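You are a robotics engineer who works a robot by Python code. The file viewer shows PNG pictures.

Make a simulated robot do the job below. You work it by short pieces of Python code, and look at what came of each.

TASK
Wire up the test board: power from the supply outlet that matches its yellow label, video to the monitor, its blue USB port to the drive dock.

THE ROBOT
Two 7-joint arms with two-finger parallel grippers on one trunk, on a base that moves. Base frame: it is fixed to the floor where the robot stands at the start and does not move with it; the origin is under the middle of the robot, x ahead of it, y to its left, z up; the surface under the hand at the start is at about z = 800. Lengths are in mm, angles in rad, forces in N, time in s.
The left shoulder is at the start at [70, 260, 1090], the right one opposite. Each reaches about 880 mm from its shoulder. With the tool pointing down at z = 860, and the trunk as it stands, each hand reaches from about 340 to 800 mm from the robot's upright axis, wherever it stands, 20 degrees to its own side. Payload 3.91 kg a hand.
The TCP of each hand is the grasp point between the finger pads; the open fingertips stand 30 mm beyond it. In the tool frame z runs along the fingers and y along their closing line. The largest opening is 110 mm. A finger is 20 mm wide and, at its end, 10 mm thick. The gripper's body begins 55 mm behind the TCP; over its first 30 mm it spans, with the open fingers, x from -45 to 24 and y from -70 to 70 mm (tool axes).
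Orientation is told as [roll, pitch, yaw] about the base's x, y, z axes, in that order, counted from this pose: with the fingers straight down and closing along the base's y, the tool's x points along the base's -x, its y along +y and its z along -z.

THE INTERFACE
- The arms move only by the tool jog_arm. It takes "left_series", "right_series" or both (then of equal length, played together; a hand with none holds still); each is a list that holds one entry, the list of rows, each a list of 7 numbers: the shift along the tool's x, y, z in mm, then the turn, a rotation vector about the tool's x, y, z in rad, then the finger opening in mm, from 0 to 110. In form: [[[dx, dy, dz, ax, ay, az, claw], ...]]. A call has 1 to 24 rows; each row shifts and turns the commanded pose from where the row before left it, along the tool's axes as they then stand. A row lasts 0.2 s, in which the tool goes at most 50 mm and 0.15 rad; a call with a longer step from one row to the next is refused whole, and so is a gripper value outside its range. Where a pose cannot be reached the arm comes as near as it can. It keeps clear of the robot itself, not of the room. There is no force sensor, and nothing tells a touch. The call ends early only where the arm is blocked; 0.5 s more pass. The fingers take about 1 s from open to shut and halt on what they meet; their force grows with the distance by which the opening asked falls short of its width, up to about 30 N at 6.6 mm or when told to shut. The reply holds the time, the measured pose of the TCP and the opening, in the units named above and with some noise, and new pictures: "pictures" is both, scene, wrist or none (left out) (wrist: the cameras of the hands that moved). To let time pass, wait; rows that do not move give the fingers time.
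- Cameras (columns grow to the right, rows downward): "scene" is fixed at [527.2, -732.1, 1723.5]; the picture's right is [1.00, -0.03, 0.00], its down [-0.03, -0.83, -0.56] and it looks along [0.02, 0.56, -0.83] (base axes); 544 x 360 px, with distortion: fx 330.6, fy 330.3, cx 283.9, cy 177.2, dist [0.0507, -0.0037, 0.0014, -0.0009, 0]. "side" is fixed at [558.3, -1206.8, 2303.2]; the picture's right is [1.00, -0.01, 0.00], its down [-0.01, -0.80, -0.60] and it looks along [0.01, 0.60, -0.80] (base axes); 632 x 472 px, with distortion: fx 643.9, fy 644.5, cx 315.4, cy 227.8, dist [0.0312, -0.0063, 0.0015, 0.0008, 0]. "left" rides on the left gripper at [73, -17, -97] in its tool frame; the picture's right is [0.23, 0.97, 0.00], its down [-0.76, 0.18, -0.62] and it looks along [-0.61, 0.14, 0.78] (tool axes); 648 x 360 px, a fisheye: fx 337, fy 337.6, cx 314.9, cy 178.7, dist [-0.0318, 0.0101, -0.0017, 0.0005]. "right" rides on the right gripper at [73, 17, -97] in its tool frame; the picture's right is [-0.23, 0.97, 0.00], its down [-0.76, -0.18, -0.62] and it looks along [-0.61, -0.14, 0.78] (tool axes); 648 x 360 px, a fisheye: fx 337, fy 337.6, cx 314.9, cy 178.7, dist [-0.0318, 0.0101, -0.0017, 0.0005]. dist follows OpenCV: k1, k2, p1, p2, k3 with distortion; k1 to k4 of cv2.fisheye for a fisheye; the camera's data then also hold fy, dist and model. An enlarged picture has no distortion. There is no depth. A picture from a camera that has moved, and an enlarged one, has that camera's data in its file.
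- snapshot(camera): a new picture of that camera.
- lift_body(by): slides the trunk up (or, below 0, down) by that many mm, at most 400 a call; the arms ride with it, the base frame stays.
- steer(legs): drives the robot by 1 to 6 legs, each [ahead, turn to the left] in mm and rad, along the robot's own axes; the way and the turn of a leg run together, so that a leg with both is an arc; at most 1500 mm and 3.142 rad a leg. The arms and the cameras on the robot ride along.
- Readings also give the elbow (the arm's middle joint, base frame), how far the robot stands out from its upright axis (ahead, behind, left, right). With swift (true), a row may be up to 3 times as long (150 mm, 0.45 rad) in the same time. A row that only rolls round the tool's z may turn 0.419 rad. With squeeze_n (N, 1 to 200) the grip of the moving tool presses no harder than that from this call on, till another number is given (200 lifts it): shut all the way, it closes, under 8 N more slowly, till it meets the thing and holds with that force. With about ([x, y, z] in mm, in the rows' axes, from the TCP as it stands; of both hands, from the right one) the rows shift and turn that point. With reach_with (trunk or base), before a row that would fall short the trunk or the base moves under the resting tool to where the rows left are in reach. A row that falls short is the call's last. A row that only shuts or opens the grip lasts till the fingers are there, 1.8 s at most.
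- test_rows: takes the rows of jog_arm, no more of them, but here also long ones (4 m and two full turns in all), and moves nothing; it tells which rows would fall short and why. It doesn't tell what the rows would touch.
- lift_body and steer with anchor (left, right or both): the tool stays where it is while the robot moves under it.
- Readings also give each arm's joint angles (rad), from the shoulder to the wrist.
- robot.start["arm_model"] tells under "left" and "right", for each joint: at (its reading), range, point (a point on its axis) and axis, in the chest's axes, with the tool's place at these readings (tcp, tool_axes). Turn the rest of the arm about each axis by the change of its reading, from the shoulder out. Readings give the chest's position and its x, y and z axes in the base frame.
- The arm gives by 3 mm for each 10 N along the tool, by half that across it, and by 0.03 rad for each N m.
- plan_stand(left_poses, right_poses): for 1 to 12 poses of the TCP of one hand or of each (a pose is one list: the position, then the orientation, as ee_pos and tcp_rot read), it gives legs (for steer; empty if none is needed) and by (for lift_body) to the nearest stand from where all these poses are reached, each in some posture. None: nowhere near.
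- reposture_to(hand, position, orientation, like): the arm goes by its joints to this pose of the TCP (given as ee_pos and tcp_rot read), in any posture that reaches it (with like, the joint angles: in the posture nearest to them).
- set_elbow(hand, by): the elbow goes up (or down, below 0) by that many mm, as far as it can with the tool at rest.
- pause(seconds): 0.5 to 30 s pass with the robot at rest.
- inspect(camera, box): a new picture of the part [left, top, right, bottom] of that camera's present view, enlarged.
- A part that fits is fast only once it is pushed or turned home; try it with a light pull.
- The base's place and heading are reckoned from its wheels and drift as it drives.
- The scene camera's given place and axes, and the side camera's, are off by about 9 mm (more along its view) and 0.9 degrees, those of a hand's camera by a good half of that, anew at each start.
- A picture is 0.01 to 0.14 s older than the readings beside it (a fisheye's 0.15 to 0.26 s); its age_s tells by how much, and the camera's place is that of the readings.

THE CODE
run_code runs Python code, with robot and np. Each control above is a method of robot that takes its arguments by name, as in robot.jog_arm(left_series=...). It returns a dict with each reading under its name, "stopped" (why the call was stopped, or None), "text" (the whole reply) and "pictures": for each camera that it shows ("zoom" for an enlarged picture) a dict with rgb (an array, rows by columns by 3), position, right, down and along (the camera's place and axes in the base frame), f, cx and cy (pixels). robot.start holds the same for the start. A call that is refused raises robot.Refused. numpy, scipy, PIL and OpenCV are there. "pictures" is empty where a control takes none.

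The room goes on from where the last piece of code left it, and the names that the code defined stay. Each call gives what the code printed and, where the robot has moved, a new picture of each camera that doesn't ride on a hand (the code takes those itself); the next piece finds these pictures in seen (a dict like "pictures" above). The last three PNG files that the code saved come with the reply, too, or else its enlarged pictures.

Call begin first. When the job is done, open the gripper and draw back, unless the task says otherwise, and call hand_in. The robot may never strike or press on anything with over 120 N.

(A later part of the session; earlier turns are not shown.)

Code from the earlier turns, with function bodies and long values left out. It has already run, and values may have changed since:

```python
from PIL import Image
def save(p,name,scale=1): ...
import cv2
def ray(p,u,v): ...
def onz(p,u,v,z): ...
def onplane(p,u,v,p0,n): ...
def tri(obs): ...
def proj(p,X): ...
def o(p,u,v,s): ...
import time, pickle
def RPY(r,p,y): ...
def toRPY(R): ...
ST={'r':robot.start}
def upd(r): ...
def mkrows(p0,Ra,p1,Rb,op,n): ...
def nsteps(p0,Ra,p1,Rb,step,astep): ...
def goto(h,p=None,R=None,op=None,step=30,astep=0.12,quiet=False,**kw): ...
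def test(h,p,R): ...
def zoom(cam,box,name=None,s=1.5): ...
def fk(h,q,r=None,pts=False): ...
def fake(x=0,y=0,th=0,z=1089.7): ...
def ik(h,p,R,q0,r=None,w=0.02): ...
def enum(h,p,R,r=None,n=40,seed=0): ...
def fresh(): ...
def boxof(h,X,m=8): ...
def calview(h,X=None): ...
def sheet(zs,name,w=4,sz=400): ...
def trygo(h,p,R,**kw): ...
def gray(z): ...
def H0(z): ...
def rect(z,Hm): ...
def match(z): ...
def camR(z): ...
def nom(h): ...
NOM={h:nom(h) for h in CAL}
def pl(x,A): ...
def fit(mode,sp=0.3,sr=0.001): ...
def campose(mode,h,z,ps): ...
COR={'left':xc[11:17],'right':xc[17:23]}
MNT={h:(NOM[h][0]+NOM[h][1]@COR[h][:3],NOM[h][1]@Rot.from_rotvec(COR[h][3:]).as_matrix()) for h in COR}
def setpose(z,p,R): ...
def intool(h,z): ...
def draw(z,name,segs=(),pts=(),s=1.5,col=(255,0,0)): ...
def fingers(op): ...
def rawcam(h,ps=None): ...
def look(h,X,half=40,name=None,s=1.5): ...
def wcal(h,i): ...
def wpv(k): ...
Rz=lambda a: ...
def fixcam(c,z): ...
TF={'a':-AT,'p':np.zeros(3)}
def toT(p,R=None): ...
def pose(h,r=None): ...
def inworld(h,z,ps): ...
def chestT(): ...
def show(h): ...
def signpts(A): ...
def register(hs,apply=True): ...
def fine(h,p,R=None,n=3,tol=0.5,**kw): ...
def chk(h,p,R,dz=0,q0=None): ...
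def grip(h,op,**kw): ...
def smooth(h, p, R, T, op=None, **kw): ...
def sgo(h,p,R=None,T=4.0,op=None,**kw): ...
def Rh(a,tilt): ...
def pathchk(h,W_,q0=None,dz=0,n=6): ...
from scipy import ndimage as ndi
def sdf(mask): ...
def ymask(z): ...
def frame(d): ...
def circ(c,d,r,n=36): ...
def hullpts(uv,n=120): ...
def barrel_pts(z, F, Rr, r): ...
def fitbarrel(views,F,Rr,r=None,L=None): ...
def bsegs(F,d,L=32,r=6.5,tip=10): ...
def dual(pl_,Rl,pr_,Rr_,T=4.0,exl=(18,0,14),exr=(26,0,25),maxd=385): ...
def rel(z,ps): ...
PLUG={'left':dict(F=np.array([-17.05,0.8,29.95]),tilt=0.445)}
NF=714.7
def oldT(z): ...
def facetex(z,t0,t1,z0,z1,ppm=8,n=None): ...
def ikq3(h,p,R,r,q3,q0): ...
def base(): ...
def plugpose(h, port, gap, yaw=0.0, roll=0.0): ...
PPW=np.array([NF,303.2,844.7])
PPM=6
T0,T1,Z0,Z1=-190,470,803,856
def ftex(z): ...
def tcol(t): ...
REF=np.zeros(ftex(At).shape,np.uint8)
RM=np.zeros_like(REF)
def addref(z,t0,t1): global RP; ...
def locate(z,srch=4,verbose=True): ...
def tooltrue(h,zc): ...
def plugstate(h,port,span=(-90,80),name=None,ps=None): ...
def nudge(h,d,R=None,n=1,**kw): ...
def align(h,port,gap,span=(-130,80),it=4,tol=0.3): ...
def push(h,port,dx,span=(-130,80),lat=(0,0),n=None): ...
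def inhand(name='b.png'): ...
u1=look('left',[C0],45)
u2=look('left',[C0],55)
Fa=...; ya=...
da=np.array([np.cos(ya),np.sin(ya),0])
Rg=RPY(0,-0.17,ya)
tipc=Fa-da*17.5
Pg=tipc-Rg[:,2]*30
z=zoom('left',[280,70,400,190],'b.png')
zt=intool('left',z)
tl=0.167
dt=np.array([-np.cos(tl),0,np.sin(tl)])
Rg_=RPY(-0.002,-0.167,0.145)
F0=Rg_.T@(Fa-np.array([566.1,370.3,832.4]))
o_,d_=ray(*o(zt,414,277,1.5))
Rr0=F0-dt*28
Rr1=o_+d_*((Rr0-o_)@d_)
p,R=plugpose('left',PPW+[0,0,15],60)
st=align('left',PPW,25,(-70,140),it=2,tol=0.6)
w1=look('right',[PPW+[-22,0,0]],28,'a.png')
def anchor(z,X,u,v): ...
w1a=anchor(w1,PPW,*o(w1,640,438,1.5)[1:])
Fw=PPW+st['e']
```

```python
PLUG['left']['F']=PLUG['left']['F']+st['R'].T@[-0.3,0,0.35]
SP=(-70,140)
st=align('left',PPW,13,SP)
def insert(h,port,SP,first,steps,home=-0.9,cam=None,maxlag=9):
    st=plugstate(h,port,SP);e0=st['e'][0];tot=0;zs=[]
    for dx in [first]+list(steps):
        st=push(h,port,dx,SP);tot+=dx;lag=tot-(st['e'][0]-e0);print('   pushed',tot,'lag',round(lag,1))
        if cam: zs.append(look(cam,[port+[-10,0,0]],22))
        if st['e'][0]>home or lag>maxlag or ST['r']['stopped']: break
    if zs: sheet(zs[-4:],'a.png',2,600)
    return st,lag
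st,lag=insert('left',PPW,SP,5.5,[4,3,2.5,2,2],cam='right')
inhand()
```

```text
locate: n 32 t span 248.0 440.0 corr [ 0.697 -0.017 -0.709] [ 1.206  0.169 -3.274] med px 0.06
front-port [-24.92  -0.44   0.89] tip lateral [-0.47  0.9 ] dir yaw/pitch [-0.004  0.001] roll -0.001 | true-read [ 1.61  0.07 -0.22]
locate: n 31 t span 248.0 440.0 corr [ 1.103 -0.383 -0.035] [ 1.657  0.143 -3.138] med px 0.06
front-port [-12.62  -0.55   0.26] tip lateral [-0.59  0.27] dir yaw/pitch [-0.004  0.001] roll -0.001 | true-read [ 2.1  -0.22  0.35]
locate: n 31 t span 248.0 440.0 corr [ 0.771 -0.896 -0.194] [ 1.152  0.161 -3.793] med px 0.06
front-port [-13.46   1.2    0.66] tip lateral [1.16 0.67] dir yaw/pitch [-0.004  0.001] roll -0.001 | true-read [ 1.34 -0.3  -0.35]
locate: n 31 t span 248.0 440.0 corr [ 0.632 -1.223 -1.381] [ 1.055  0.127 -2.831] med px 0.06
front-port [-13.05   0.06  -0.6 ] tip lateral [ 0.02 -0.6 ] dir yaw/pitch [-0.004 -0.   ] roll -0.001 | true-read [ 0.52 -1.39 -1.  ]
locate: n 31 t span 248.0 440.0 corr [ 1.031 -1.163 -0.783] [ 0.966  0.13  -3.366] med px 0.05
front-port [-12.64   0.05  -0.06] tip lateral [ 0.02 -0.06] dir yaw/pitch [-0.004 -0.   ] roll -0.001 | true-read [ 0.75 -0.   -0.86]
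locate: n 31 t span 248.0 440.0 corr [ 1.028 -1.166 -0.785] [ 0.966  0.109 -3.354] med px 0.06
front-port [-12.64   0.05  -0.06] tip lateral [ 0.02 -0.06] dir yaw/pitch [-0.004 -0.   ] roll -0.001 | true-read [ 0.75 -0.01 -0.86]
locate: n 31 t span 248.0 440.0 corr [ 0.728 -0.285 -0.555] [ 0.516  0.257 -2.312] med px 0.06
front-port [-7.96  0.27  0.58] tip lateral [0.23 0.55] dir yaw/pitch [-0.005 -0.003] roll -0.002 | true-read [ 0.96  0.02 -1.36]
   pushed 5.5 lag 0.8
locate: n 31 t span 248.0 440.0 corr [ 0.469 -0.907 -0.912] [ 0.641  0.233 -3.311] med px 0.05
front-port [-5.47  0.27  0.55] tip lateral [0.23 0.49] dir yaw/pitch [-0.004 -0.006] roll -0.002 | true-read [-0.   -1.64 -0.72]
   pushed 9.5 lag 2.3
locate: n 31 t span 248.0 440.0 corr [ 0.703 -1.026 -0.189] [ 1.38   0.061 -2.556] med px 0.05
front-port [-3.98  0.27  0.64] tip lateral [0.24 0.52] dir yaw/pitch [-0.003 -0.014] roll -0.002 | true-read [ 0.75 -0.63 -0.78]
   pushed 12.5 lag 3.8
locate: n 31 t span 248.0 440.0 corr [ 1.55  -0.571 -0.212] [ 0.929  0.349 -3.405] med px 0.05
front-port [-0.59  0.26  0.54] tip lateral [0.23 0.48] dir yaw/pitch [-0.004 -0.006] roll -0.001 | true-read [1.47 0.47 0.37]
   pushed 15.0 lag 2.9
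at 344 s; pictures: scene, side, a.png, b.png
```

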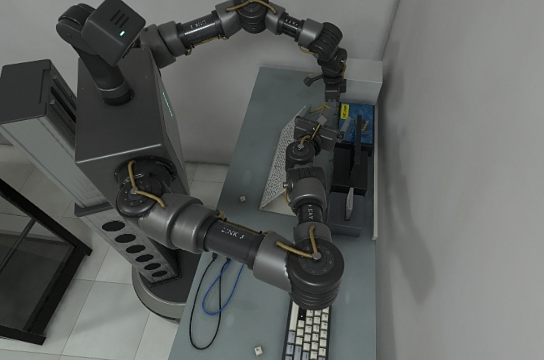

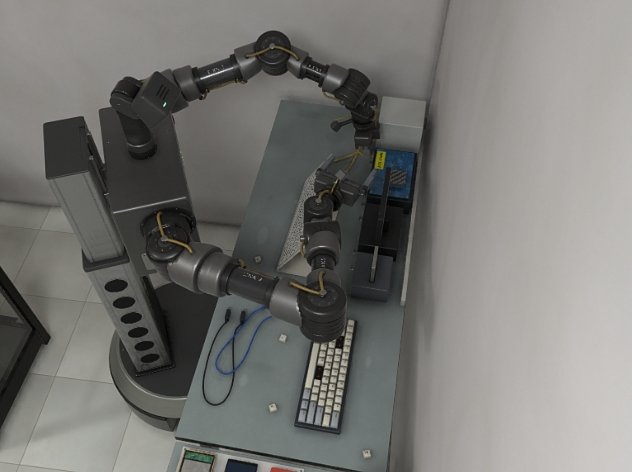

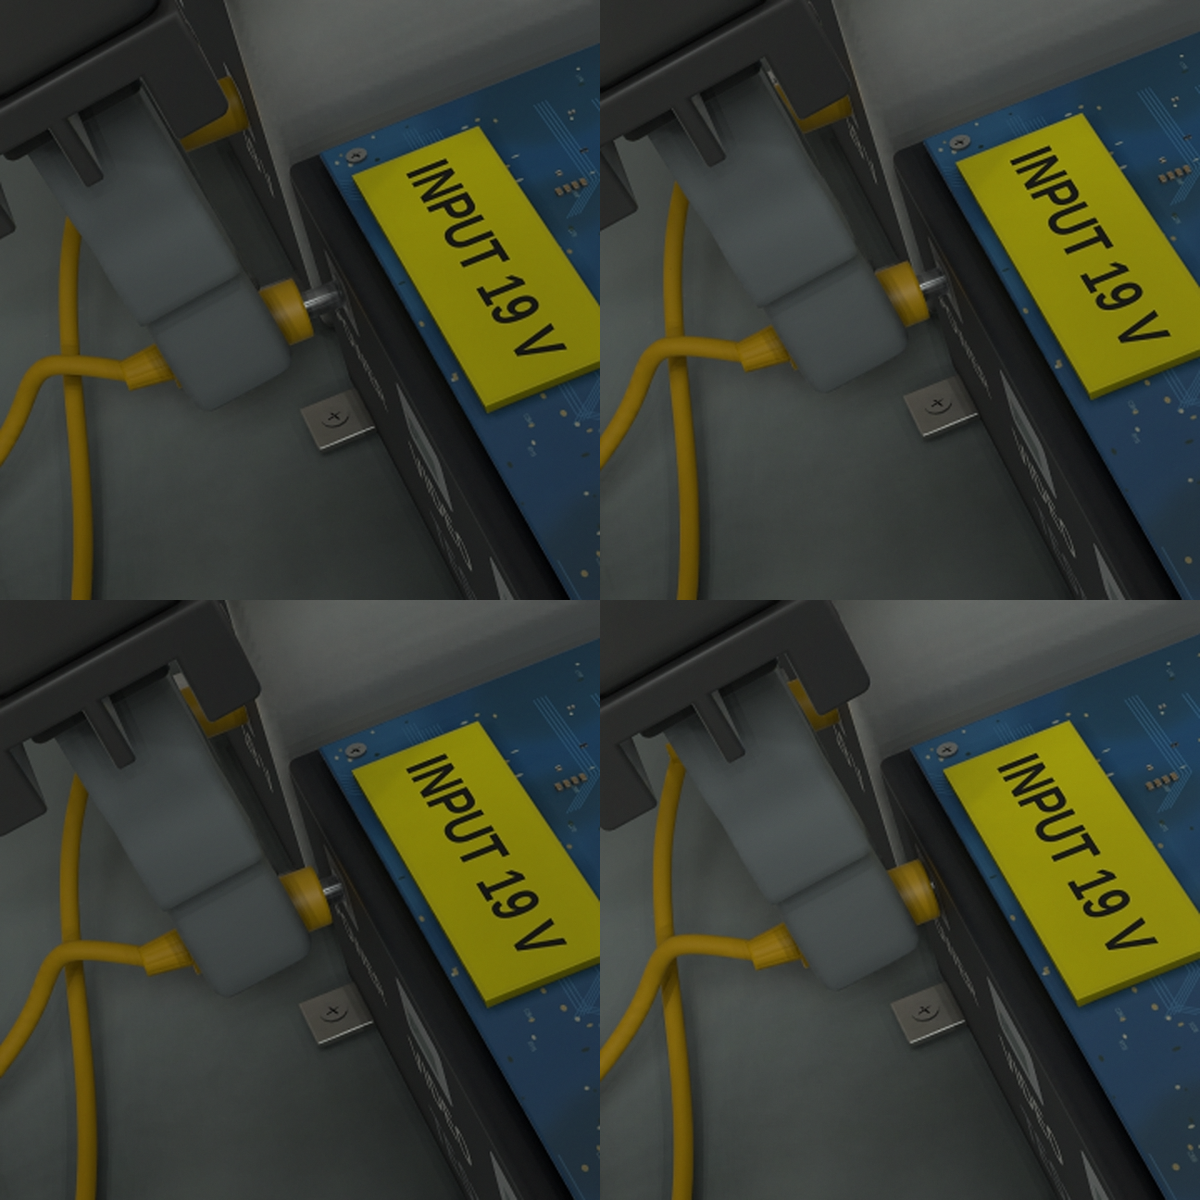

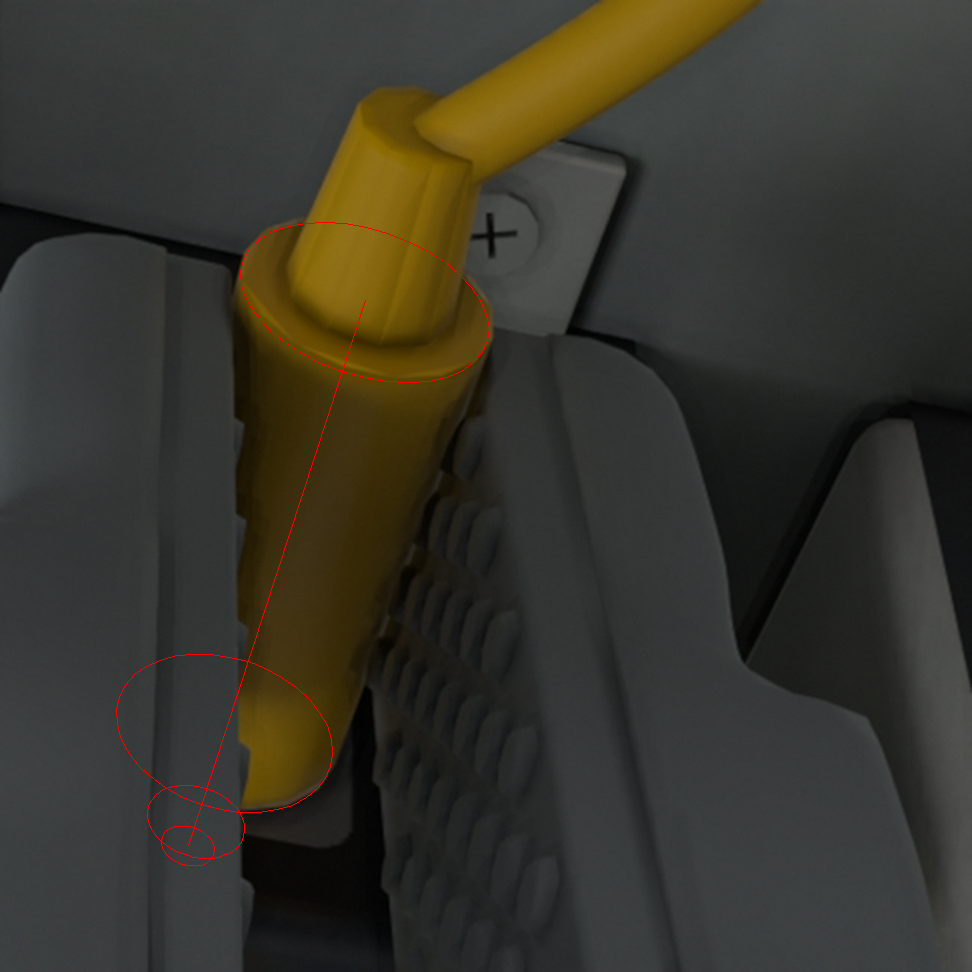

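```python
st=push('left',PPW,2.0,SP);st=push('left',PPW,1.5,SP)
look('right',[PPW+[-10,0,0]],22,'a.png')
```

```text
locate: n 31 t span 248.0 440.0 corr [ 0.846 -1.516 -0.696] [ 0.215  0.234 -2.86 ] med px 0.05
front-port [0.21 0.23 0.52] tip lateral [0.21 0.44] dir yaw/pitch [-0.003 -0.009] roll -0.0 | true-read [ 1.09 -1.48 -1.01]
locate: n 31 t span 248.0 440.0 corr [ 0.882 -1.572 -0.691] [ 0.244  0.168 -2.256] med px 0.05
front-port [0.23 0.23 0.52] tip lateral [0.21 0.42] dir yaw/pitch [-0.002 -0.011] roll -0.0 | true-read [ 1.08 -1.51 -1.05]
at 346 s; pictures: scene, side, a.png
```

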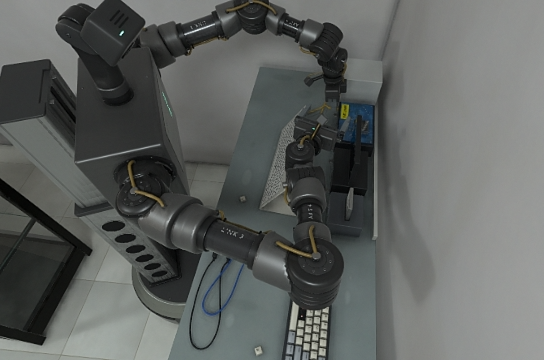

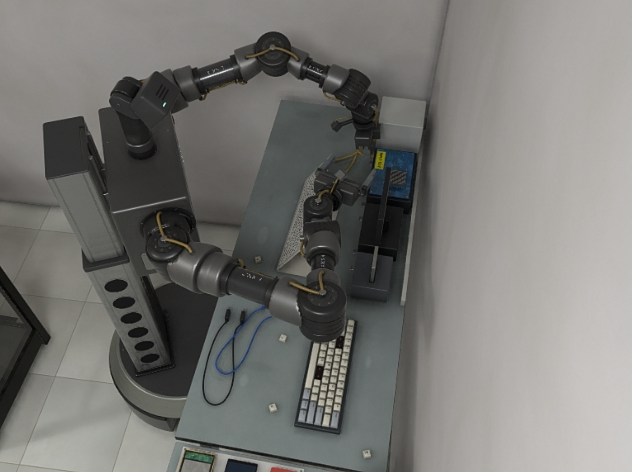

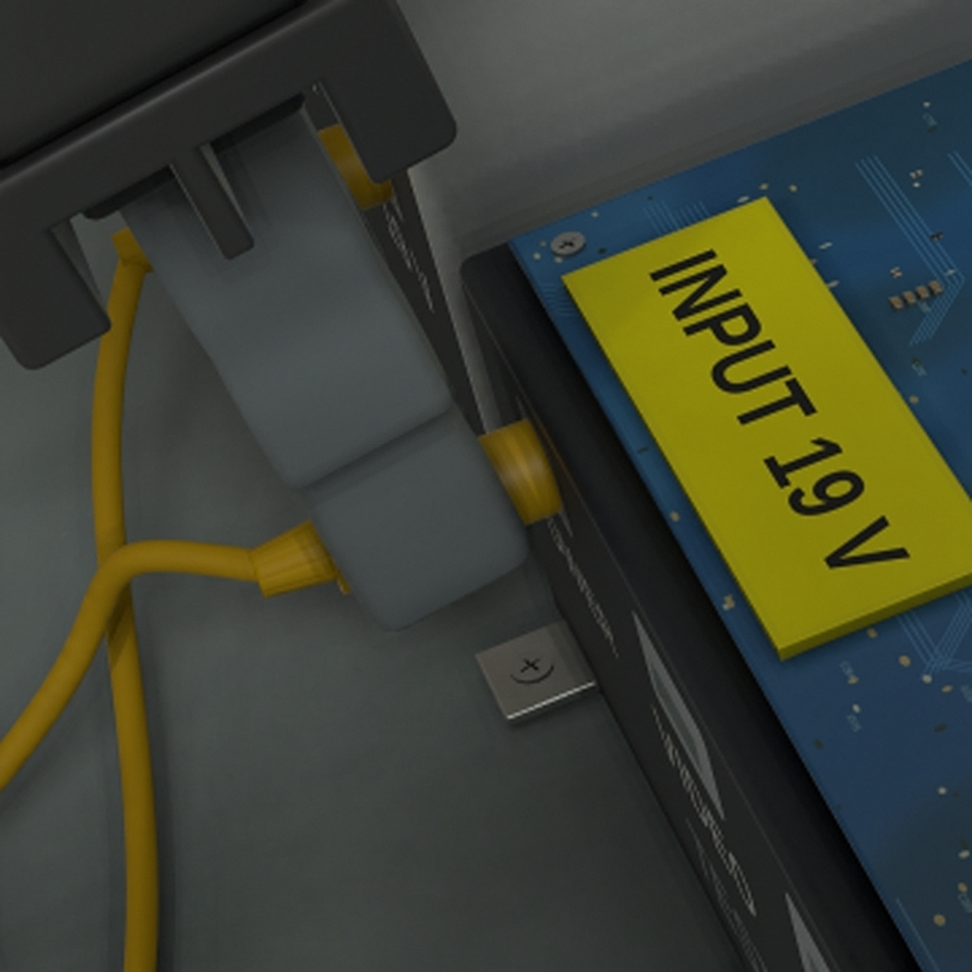

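```python
st=push('left',PPW,-7.3,SP);st=push('left',PPW,2.5,SP)
grip('left',22)
p0,R_=pose('left');goto('left',p0+[-20,0,70],R_,step=12)
trygo('right',[660,-60,1110],Rh(1.1,0.6))
trygo('left',[600,280,1010],RPY(0,-0.1,-0.2),op=110)
fresh();p=robot.snapshot(camera='left')['pictures']['left']; save(p,'a.png',2)
```

```text
locate: n 31 t span 248.0 440.0 corr [ 0.655 -1.448 -0.86 ] [ 1.062  0.276 -3.945] med px 0.05
front-port [0.19 0.24 0.48] tip lateral [0.21 0.52] dir yaw/pitch [-0.003  0.005] roll -0.0 | true-read [ 1.12 -1.48 -1.03]
locate: n 31 t span 248.0 440.0 corr [ 0.621 -1.455 -0.854] [ 0.992  0.251 -4.01 ] med px 0.05
front-port [0.19 0.23 0.47] tip lateral [0.2  0.51] dir yaw/pitch [-0.004  0.004] roll -0.001 | true-read [ 1.06 -1.48 -1.01]
left t 349.1 [692.5 303.5 871.4] [-0.002 -0.172  0.001] op 22.6 q [ 1.82  0.11 -2.08  1.04 -1.11  0.38  2.11] elb [ 410.  328. 1174.]
left t 350.9 [672.9 305.4 941.9] [-0.002 -0.172  0.001] op 22.6 q [ 1.94  0.16 -2.03  1.14 -1.2   0.41  2.13] elb [ 388.  339. 1223.]
right t 352.5 [ 662.6  -63.2 1108. ] [-0.001  0.973 -2.042] op 109.5 q [ 2.44  0.92 -1.98  2.4  -0.77 -0.19 -0.65] elb [ 596. -489. 1281.]
left t 353.7 [ 598.5  278.1 1013. ] [ 0.002 -0.098 -0.206] op 110.1 q [ 2.16  0.26 -2.03  1.48 -1.24  0.55  2.11] elb [ 337.  355. 1292.]
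at 354 s; pictures: scene, side, a.png
```

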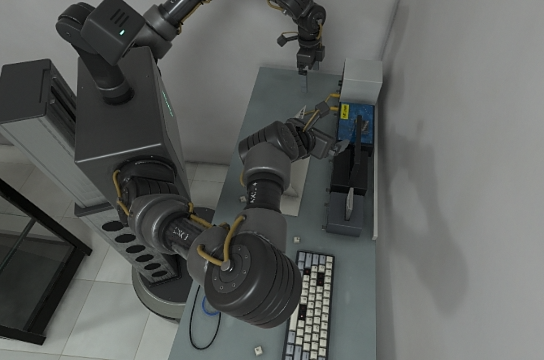

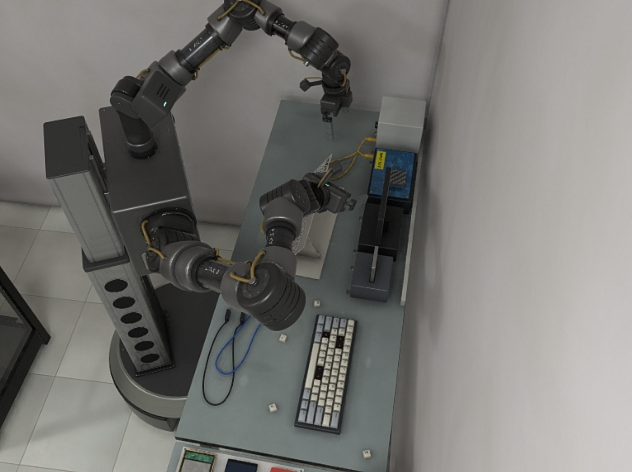

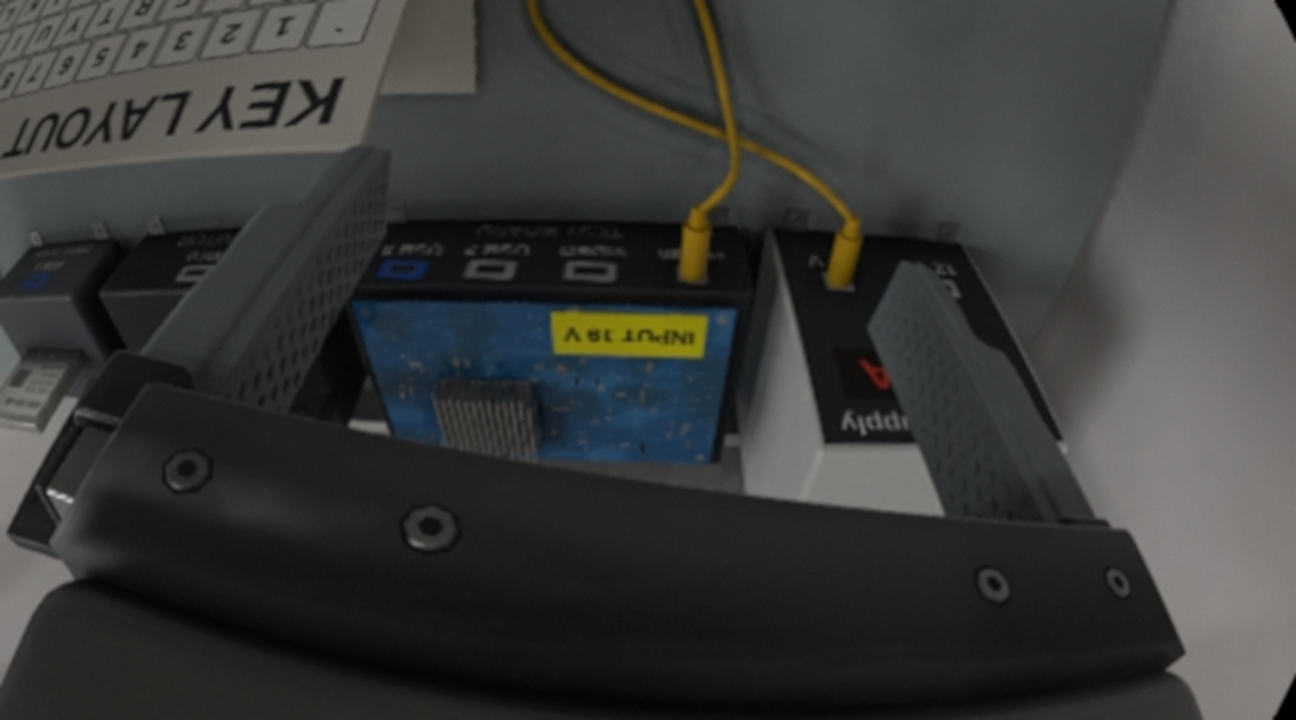

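```python
trygo('left',[655,225,935],RPY(0,-0.22,0),step=20);fresh()
m1=look('left',[[NF,135,803],[NF,300,803],[NF,135,856],[NF,300,856]],name='a.png');m1c=locate(m1)
Image.fromarray(facetex(m1c,130,320,800,860,6)).save('b.png')
```

```text
left t 356.0 [650.8 226.7 935.4] [ 0.001 -0.225  0.006] op 110.1 q [ 1.99  0.16 -1.98  1.46 -1.12  0.28  2.45] elb [ 383.  337. 1238.]
locate: n 22 t span 248.0 301.0 corr [ 1.3   -1.951 -2.032] [ 0.813  0.673 -2.614] med px 0.05
at 357 s; pictures: scene, side, a.png, b.png
```

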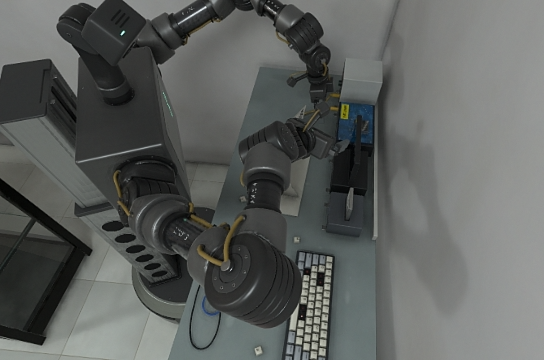

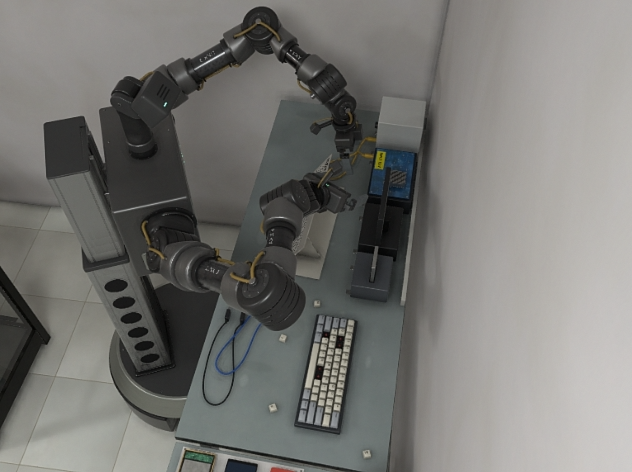

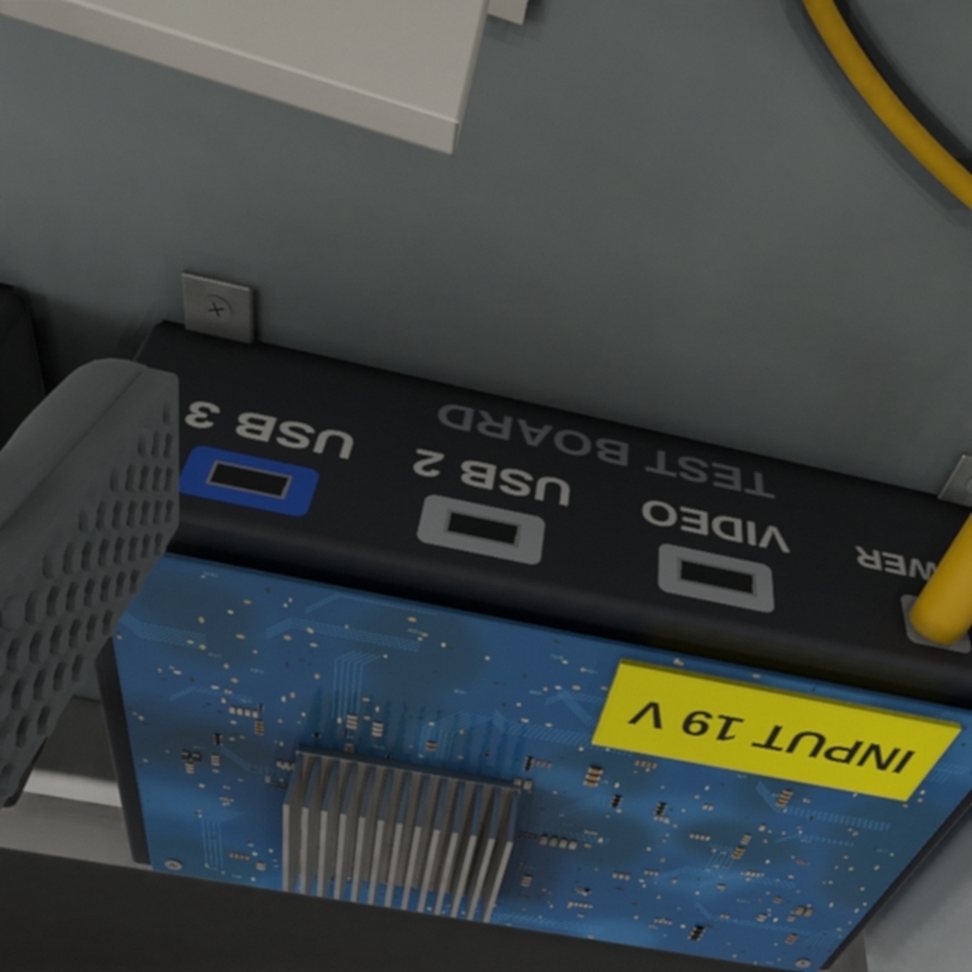

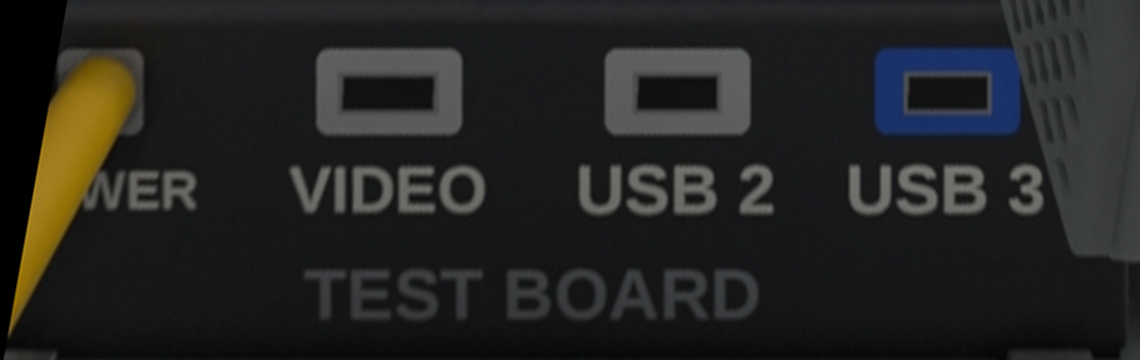

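```python
addref(m1c,149,246);RM[30:-30,tcol(250):tcol(240)]=255
RP=cv2.goodFeaturesToTrack(cv2.GaussianBlur(REF,(5,5),0),400,0.03,22,mask=RM)[:,0].round().astype(int)
def slot(t,zc=844.7,w=11,hh=6):
    u0,v0=tcol(t+w),int((Z1-zc-hh)*PPM);S=REF[v0:v0+2*hh*PPM,u0:u0+2*w*PPM].astype(float)
    c=S[hh*PPM-5:hh*PPM+5,w*PPM-10:w*PPM+10].mean();lab,_=ndi.label(S<c+14);m=lab==lab[hh*PPM,w*PPM];v,u=ndi.center_of_mass(m)
    print('slot size',m.any(0).sum()/PPM,m.any(1).sum()/PPM);return np.array([NF,T1-(u0+u)/PPM,Z1-(v0+v)/PPM])
PVID=slot(255);PUSB=slot(162);print(PVID,PUSB,slot(303.2,w=6),slot(375.6,w=6))
Rv=RPY(0,0.03,0)
Ps=[('left',[690,255,869]),('right',[690,31,869]),('left',[690,162,869]),('right',[690,-124,869]),('right',[680,31,1120]),('left',[680,255,1120])]
for b in [(120,0,0),(120,60,0),(120,120,0),(160,60,0),(120,60,0.2),(120,60,-0.2),(120,0,0.2),(140,-112,0.46),(140,-112,0.2)]:
    out=[]
    for h,p in Ps:
        r=fake(b[0],b[1],b[2],1120);q,e=ikq3(h,np.array(p,float),Rv,r,-2.0,np.array([1.9,0.2,-2.0,1.3,-1.2,0.3,2.5]));out.append('%s e%d elb%d q2 %.2f q7 %.2f'%(h[0],e,fk(h,q,r,True)[2][3][1],q[1],q[6]))
    print(b,' | '.join(out))
```

```text
slot size 15.166666666666666 5.5
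slot size 13.0 5.0
slot size 6.5 6.166666666666667
slot size 6.333333333333333 6.333333333333333
[714.7   255.177 844.675] [714.7   162.111 844.576] [714.7   303.278 844.671] [714.7   375.609 844.625]
(120, 0, 0) l e0 elb412 q2 0.49 q7 2.61 | r e0 elb-154 q2 -0.21 q7 2.85 | l e0 elb340 q2 0.29 q7 2.77 | r e0 elb-307 q2 0.20 q7 2.82 | r e0 elb-101 q2 -0.37 q7 2.63 | l e0 elb360 q2 0.33 q7 2.40
(120, 60, 0) l e0 elb427 q2 0.36 q7 2.72 | r e0 elb-157 q2 -0.04 q7 2.88 | l e0 elb347 q2 0.15 q7 2.85 | r e0 elb-298 q2 0.34 q7 2.74 | r e0 elb-112 q2 -0.16 q7 2.59 | l e0 elb383 q2 0.24 q7 2.50
(120, 120, 0) l e0 elb437 q2 0.22 q7 2.81 | r e0 elb-155 q2 0.12 q7 2.86 | l e0 elb350 q2 -0.00 q7 2.88 | r e0 elb-285 q2 0.47 q7 2.63 | r e0 elb-116 q2 0.01 q7 2.60 | l e0 elb397 q2 0.12 q7 2.57
(160, 60, 0) l e0 elb447 q2 0.42 q7 2.87 | r e0 elb-181 q2 0.03 q7 3.00 | l e0 elb364 q2 0.19 q7 3.00 | r e0 elb-318 q2 0.39 q7 2.88 | r e0 elb-153 q2 -0.05 q7 2.85 | l e0 elb418 q2 0.33 q7 2.67
(120, 60, 0.2) l e0 elb389 q2 0.04 q7 2.53 | r e0 elb-188 q2 0.30 q7 3.00 | l e0 elb308 q2 -0.18 q7 2.61 | r e0 elb-322 q2 0.65 q7 2.87 | r e0 elb-162 q2 0.18 q7 2.85 | l e0 elb318 q2 -0.13 q7 2.24
(120, 60, -0.2) l e0 elb452 q2 0.68 q7 2.85 | r e0 elb-108 q2 -0.39 q7 2.56 | l e0 elb370 q2 0.45 q7 3.00 | r e0 elb-261 q2 0.02 q7 2.55 | r e7 elb-94 q2 -0.40 q7 3.00 | l e0 elb419 q2 0.52 q7 2.67
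(120, 0, 0.2) l e0 elb373 q2 0.16 q7 2.44 | r e0 elb-188 q2 0.14 q7 3.00 | l e0 elb302 q2 -0.03 q7 2.57 | r e0 elb-330 q2 0.51 q7 2.97 | r e0 elb-159 q2 0.01 q7 2.83 | l e0 elb299 q2 -0.02 q7 2.16
(140, -112, 0.46) l e0 elb237 q2 -0.16 q7 1.83 | r e40 elb-182 q2 0.19 q7 3.00 | l e0 elb205 q2 -0.24 q7 2.09 | r e49 elb-363 q2 0.67 q7 3.00 | r e15 elb-178 q2 0.05 q7 3.00 | l e17 elb200 q2 -0.21 q7 2.01
(140, -112, 0.2) l e0 elb343 q2 0.39 q7 2.26 | r e0 elb-183 q2 -0.19 q7 3.00 | l e0 elb291 q2 0.24 q7 2.48 | r e11 elb-348 q2 0.27 q7 3.00 | r e0 elb-143 q2 -0.37 q7 2.80 | l e0 elb263 q2 0.19 q7 2.01
at 357 s; pictures: none, as the robot has not moved
```

```python
trygo('left',[580,240,1080],RPY(0,0,-0.4))
trygo('right',[680,-120,1120],Rh(0.9,1.57))
upd(robot.lift_body(by=200))
b=base();print(b);tgt=np.array([108,70.]);dv=tgt-b[:2];a=np.arctan2(-dv[1],-dv[0])
r=upd(robot.steer(legs=[[0,float(a-b[3])],[float(-np.linalg.norm(dv)),0]]));print(base(),r['stands out'])
b=base();r=upd(robot.steer(legs=[[0,float(-b[3])]]));print(base(),r['stands out']);show('left');show('right')
```

```text
left t 358.3 [ 583.   241.7 1079.4] [-0.005 -0.001 -0.4  ] op 110.1 q [ 2.34  0.11 -2.15  1.4  -1.26  0.83  1.9 ] elb [ 332.  294. 1345.]
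right t 360.6 [ 677.6 -118.8 1121.4] [-0.005  0.001 -2.238] op 109.5 q [ 2.58  0.44 -2.22  1.77 -1.29  0.84 -0.86] elb [ 563. -348. 1383.]
[ 139.445 -112.808 1294.8      0.464]
[ 110.503   74.512 1295.1     -1.421] [613.0, 284.0, 354.0, 477.0]
[ 109.719   71.389 1295.4     -0.009] [616.0, 284.0, 353.0, 478.0]
left t 374.2 [ 666.9  184.4 1279.9] [ 0.001 -0.002 -0.874] op 110.1 q [ 2.35  0.11 -2.15  1.41 -1.25  0.83  1.91] elb [ 465.  345. 1547.]
right t 374.2 [ 588.8 -180.9 1320.9] [-0.001  0.002 -2.72 ] op 109.5 q [ 2.58  0.44 -2.23  1.78 -1.28  0.84 -0.85] elb [ 378. -332. 1584.]
at 374 s; pictures: scene, side
```

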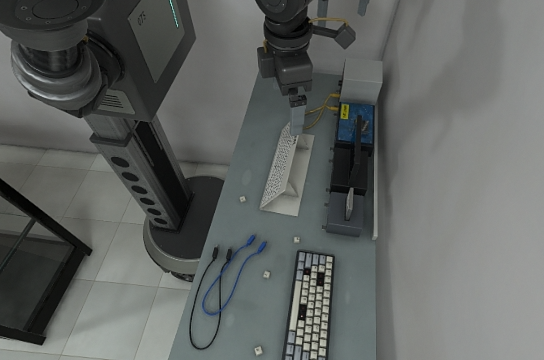

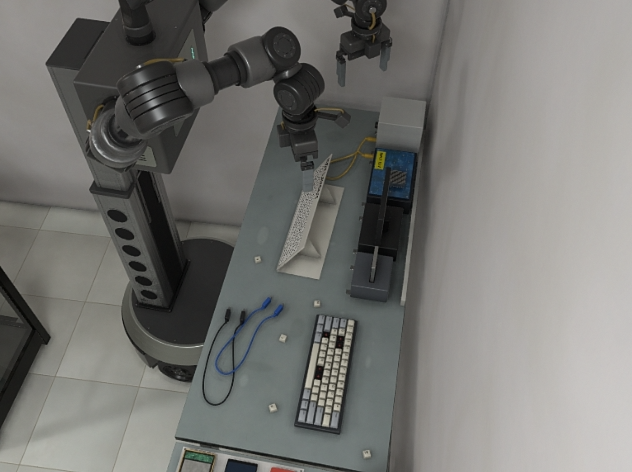

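```python
upd(robot.lift_body(by=-150))
trygo('left',[540,200,1120],RPY(0,0,-0.6))
trygo('right',[560,-140,1150],RPY(0,0,2.0));trygo('right',[520,-100,1120],RPY(0,0,0.55))
print(ST['r']['stands out'])
register(['left'],False);register(['right'],False);register(['left','right']);print(TF,base())
trygo('left',[600,260,1130],RPY(0,0,-0.6))
trygo('right',[620,40,1030],RPY(0,-0.15,0.2))
trygo('right',[660,60,950],RPY(0,-0.2,0.15),step=20);fresh()
m2=look('right',[[NF,-20,803],[NF,230,803],[NF,-20,856],[NF,230,856]],name='a.png');m2c=locate(m2)
Image.fromarray(facetex(m2c or m2,-40,240,800,860,5)).save('b.png')
```

```text
left t 378.0 [ 538.1  201.8 1120.7] [ 0.004 -0.003 -0.597] op 110.1 q [ 2.42  0.35 -1.9   2.02 -1.2   0.7   2.65] elb [ 433.  433. 1416.]
right t 381.2 [ 561.9 -140.1 1149. ] [-0.005 -0.002  2.004] op 109.5 q [ 2.53  0.45 -2.08  1.92 -1.24  0.78  0.94] elb [ 393. -330. 1426.]
right t 384.2 [ 519.  -100.  1120.7] [-0.007  0.005  0.548] op 109.5 q [ 2.46  0.44 -1.92  2.11 -1.2   0.71  2.68] elb [ 408. -323. 1414.]
[479.0, 284.0, 430.0, 464.0]
seen sign offset [-3.846  0.3    0.268  0.005] rms px 0.09130699005587536 [161]
seen sign offset [-2.776 -0.454  0.568  0.005] rms px 0.06592580073746408 [210]
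seen sign offset [-3.032 -0.1   -0.187  0.008] rms px 0.6647082229087542 [162, 207]
{'a': np.float64(0.1958288693058251), 'p': array([3.477, 2.22 , 0.   ])} [ 114.298   74.668 1145.4     -0.018]
left t 386.9 [ 597.7  258.  1125.8] [ 0.001 -0.005 -0.601] op 110.1 q [ 2.43  0.4  -2.06  1.84 -1.26  0.72  2.35] elb [ 436.  455. 1404.]
right t 389.4 [ 620.    40.5 1028.7] [ 0.002 -0.149  0.191] op 109.5 q [ 2.1   0.09 -1.82  1.73 -1.26  0.34  3.02] elb [ 513. -195. 1329.]
right t 391.0 [659.2  58.6 950.3] [-0.    -0.196  0.153] op 109.5 q [ 1.93  0.01 -1.91  1.59 -1.2   0.16  2.99] elb [ 538. -164. 1269.]
locate: n 33 t span 170.0 267.0 corr [ 1.227  0.894 -1.695] [1.23  1.018 1.274] med px 0.05
at 391 s; pictures: scene, side, a.png, b.png
```

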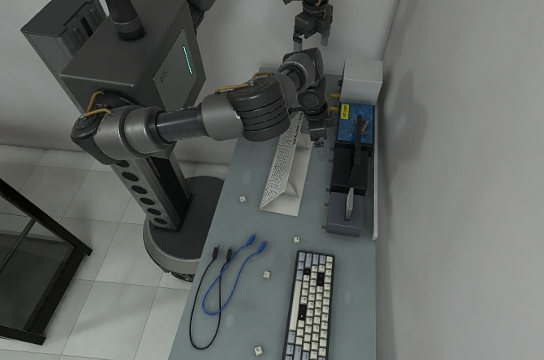

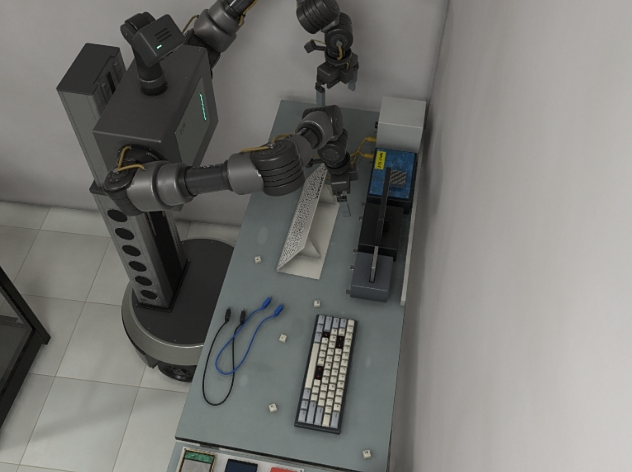

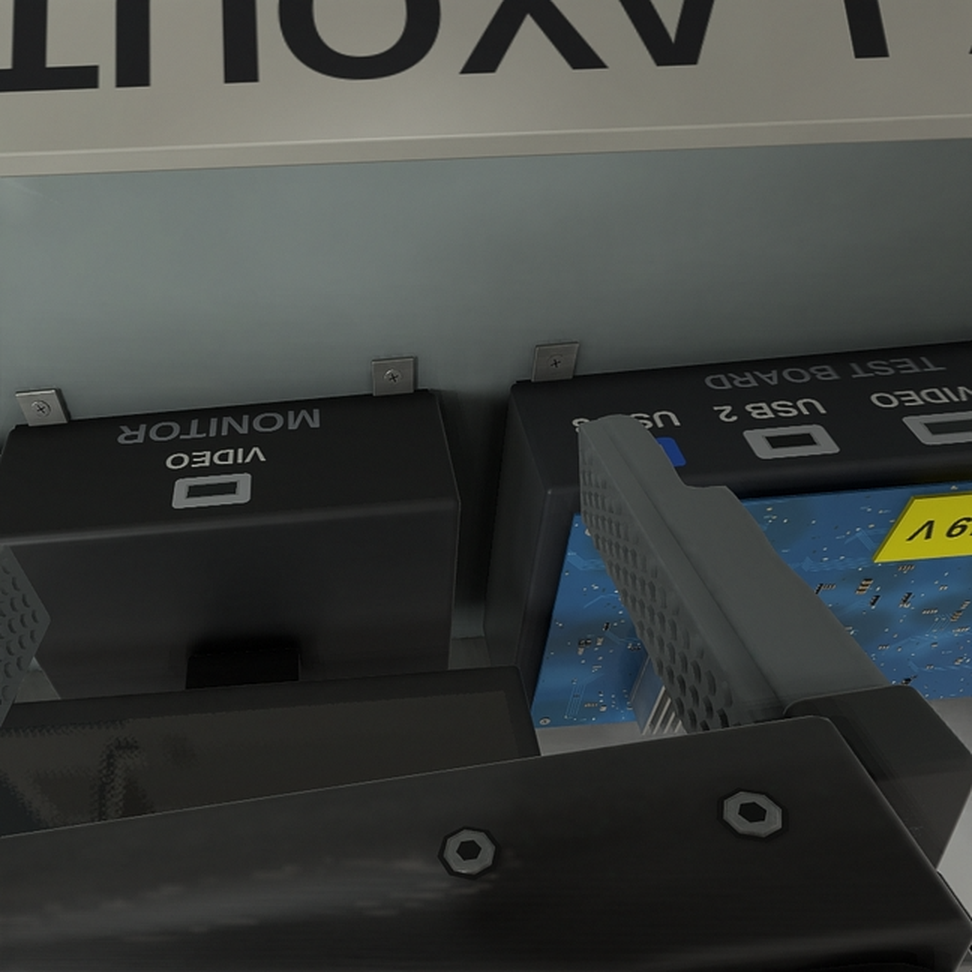

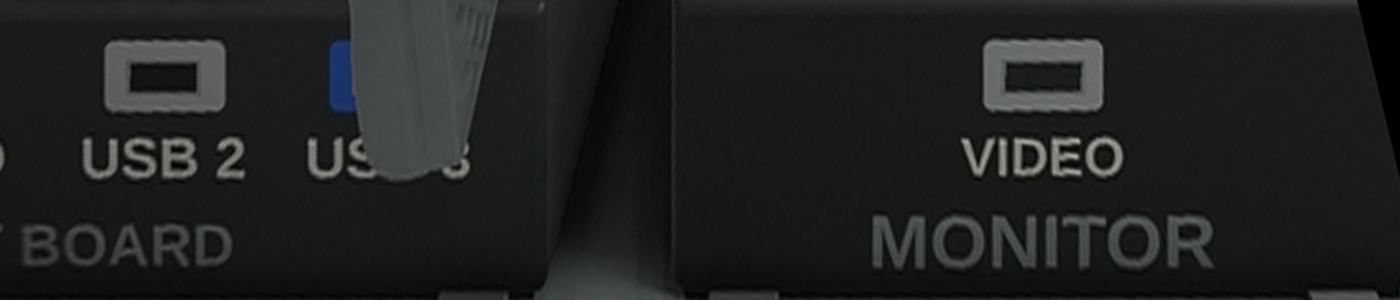

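```python
def same(z,zc): return setpose(z,zc['position'],camR(zc))
m3=same(look('right',[[NF,-10,803],[NF,70,803],[NF,-10,856],[NF,70,856]]),m2c);addref(m3,-12,75)
RP=cv2.goodFeaturesToTrack(cv2.GaussianBlur(REF,(5,5),0),500,0.03,22,mask=RM)[:,0].round().astype(int)
PMON=slot(31.3);print(PMON)
trygo('right',[655,-95,950],RPY(0,-0.2,0.15),step=20);fresh()
m4=look('right',[[NF,-165,803],[NF,70,803],[NF,-165,856],[NF,70,856]],name='a.png');m4c=locate(m4)
m5=same(look('right',[[NF,-165,803],[NF,-80,803],[NF,-165,856],[NF,-80,856]]),m4c or m4)
Image.fromarray(facetex(m5,-190,-60,800,860,8)).save('b.png')
```

```text
slot size 15.333333333333334 5.666666666666667
[714.7    31.532 844.874]
right t 394.2 [651.8 -94.2 951.4] [ 0.    -0.198  0.153] op 109.5 q [ 1.97  0.4  -1.96  1.88 -1.19  0.09  2.86] elb [ 515. -312. 1275.]
locate: n 25 t span -0.0 66.0 corr [ 1.271  0.921 -1.934] [0.974 0.817 0.636] med px 0.06
at 395 s; pictures: scene, side, a.png, b.png
```

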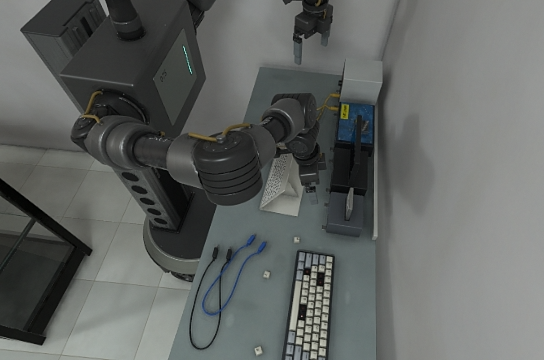

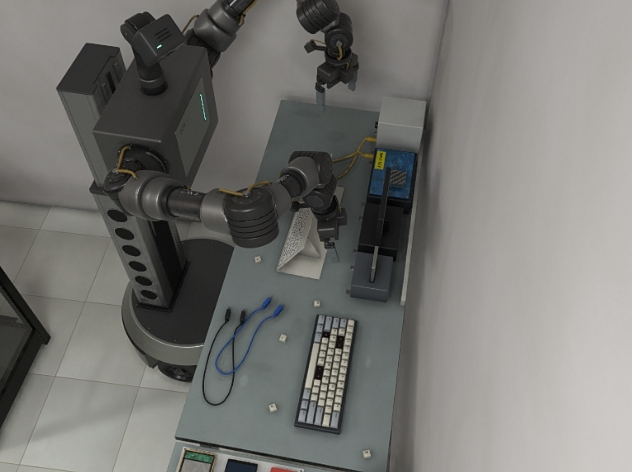

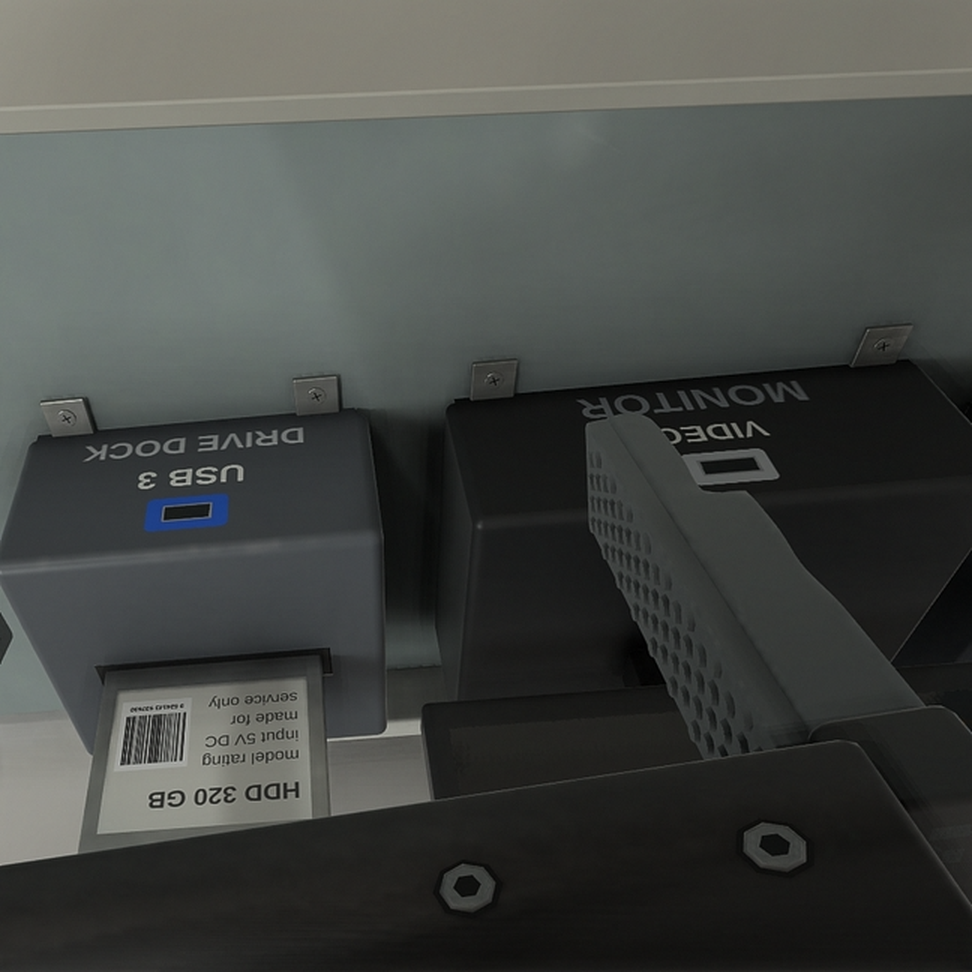

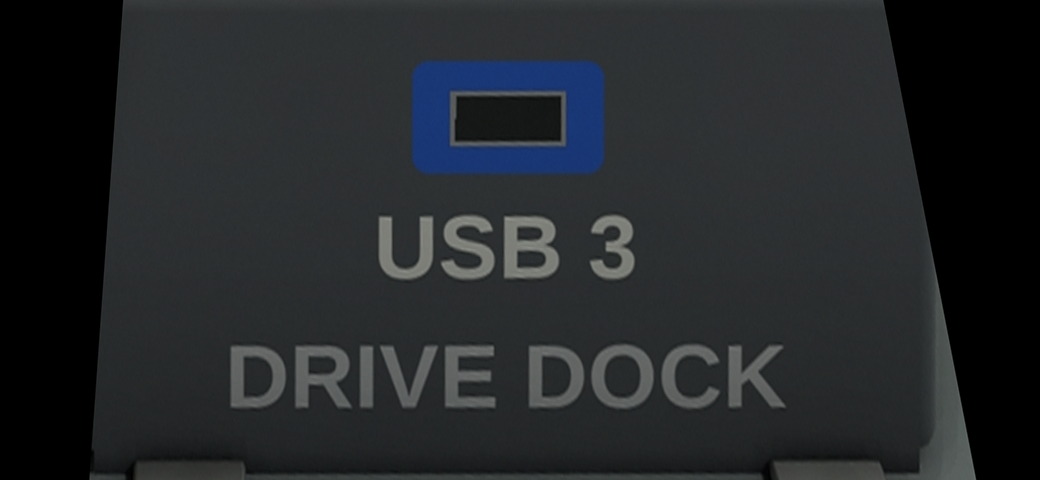

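```python
addref(m5,-168,-80);RP=cv2.goodFeaturesToTrack(cv2.GaussianBlur(REF,(5,5),0),600,0.03,22,mask=RM)[:,0].round().astype(int)
PDOCK=slot(-123.5,845.2);print(PDOCK,len(RP))
pickle.dump(dict(REF=REF,RM=RM,MNT=MNT,COR=COR,NOM=NOM,TF=TF),open('state.pkl','wb'))
trygo('right',[675,-124,900],RPY(0,0,0),op=30,step=20)
print(test('right',[696,-124,869],RPY(0,0,0)))
trygo('right',[675,31,900],RPY(0,0,0),step=20)
print(test('right',[696,31,869],RPY(0,0,0)));print(ST['r']['text'])
```

```text
slot size 13.166666666666666 5.5
[ 714.7   -123.518  845.198] 146
right t 395.9 [ 678.  -122.9  900.5] [ 0.001 -0.002  0.002] op 29.8 q [ 1.85  0.36 -2.02  1.58 -1.22  0.26  2.76] elb [ 529. -301. 1238.]
every row is in reach
right t 397.8 [677.   30.6 898.7] [-0.001 -0.004  0.002] op 29.8 q [ 1.82  0.01 -1.96  1.37 -1.23  0.32  2.92] elb [ 551. -167. 1226.]
every row is in reach
t: 397.8
left_ee_pos: [633.5, 136.7, 1125.5]
left_tcp_rot: [0.002, -0.005, -0.797]
left_opening: 110.1
left_joint angles: [2.433, 0.403, -2.056, 1.845, -1.258, 0.717, 2.353]
left_elbow: [513.2, 358.8, 1409.1]
right_ee_pos: [666.2, -103.2, 898.7]
right_tcp_rot: [-0.001, -0.004, -0.194]
right_opening: 29.8
right_joint angles: [1.817, 0.007, -1.965, 1.367, -1.232, 0.318, 2.916]
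right_elbow: [504.3, -272.5, 1225.7]
right joints allow a turn about the tool's z of: [0.175, -6.283]
trunk travel left (down, up): [-655.0, 285.0]
robot x, y, heading: [121.1, 53.4, -0.214]
stands out: [607.0, 284.0, 458.0, 325.0]
chest position: [123.5, 50.8, 1144.5]
chest axes: [[0.9772, -0.2123, -0.0002], [0.2123, 0.9772, -0.0009], [0.0004, 0.0009, 1.0]]
at 398 s; pictures: scene, side
```

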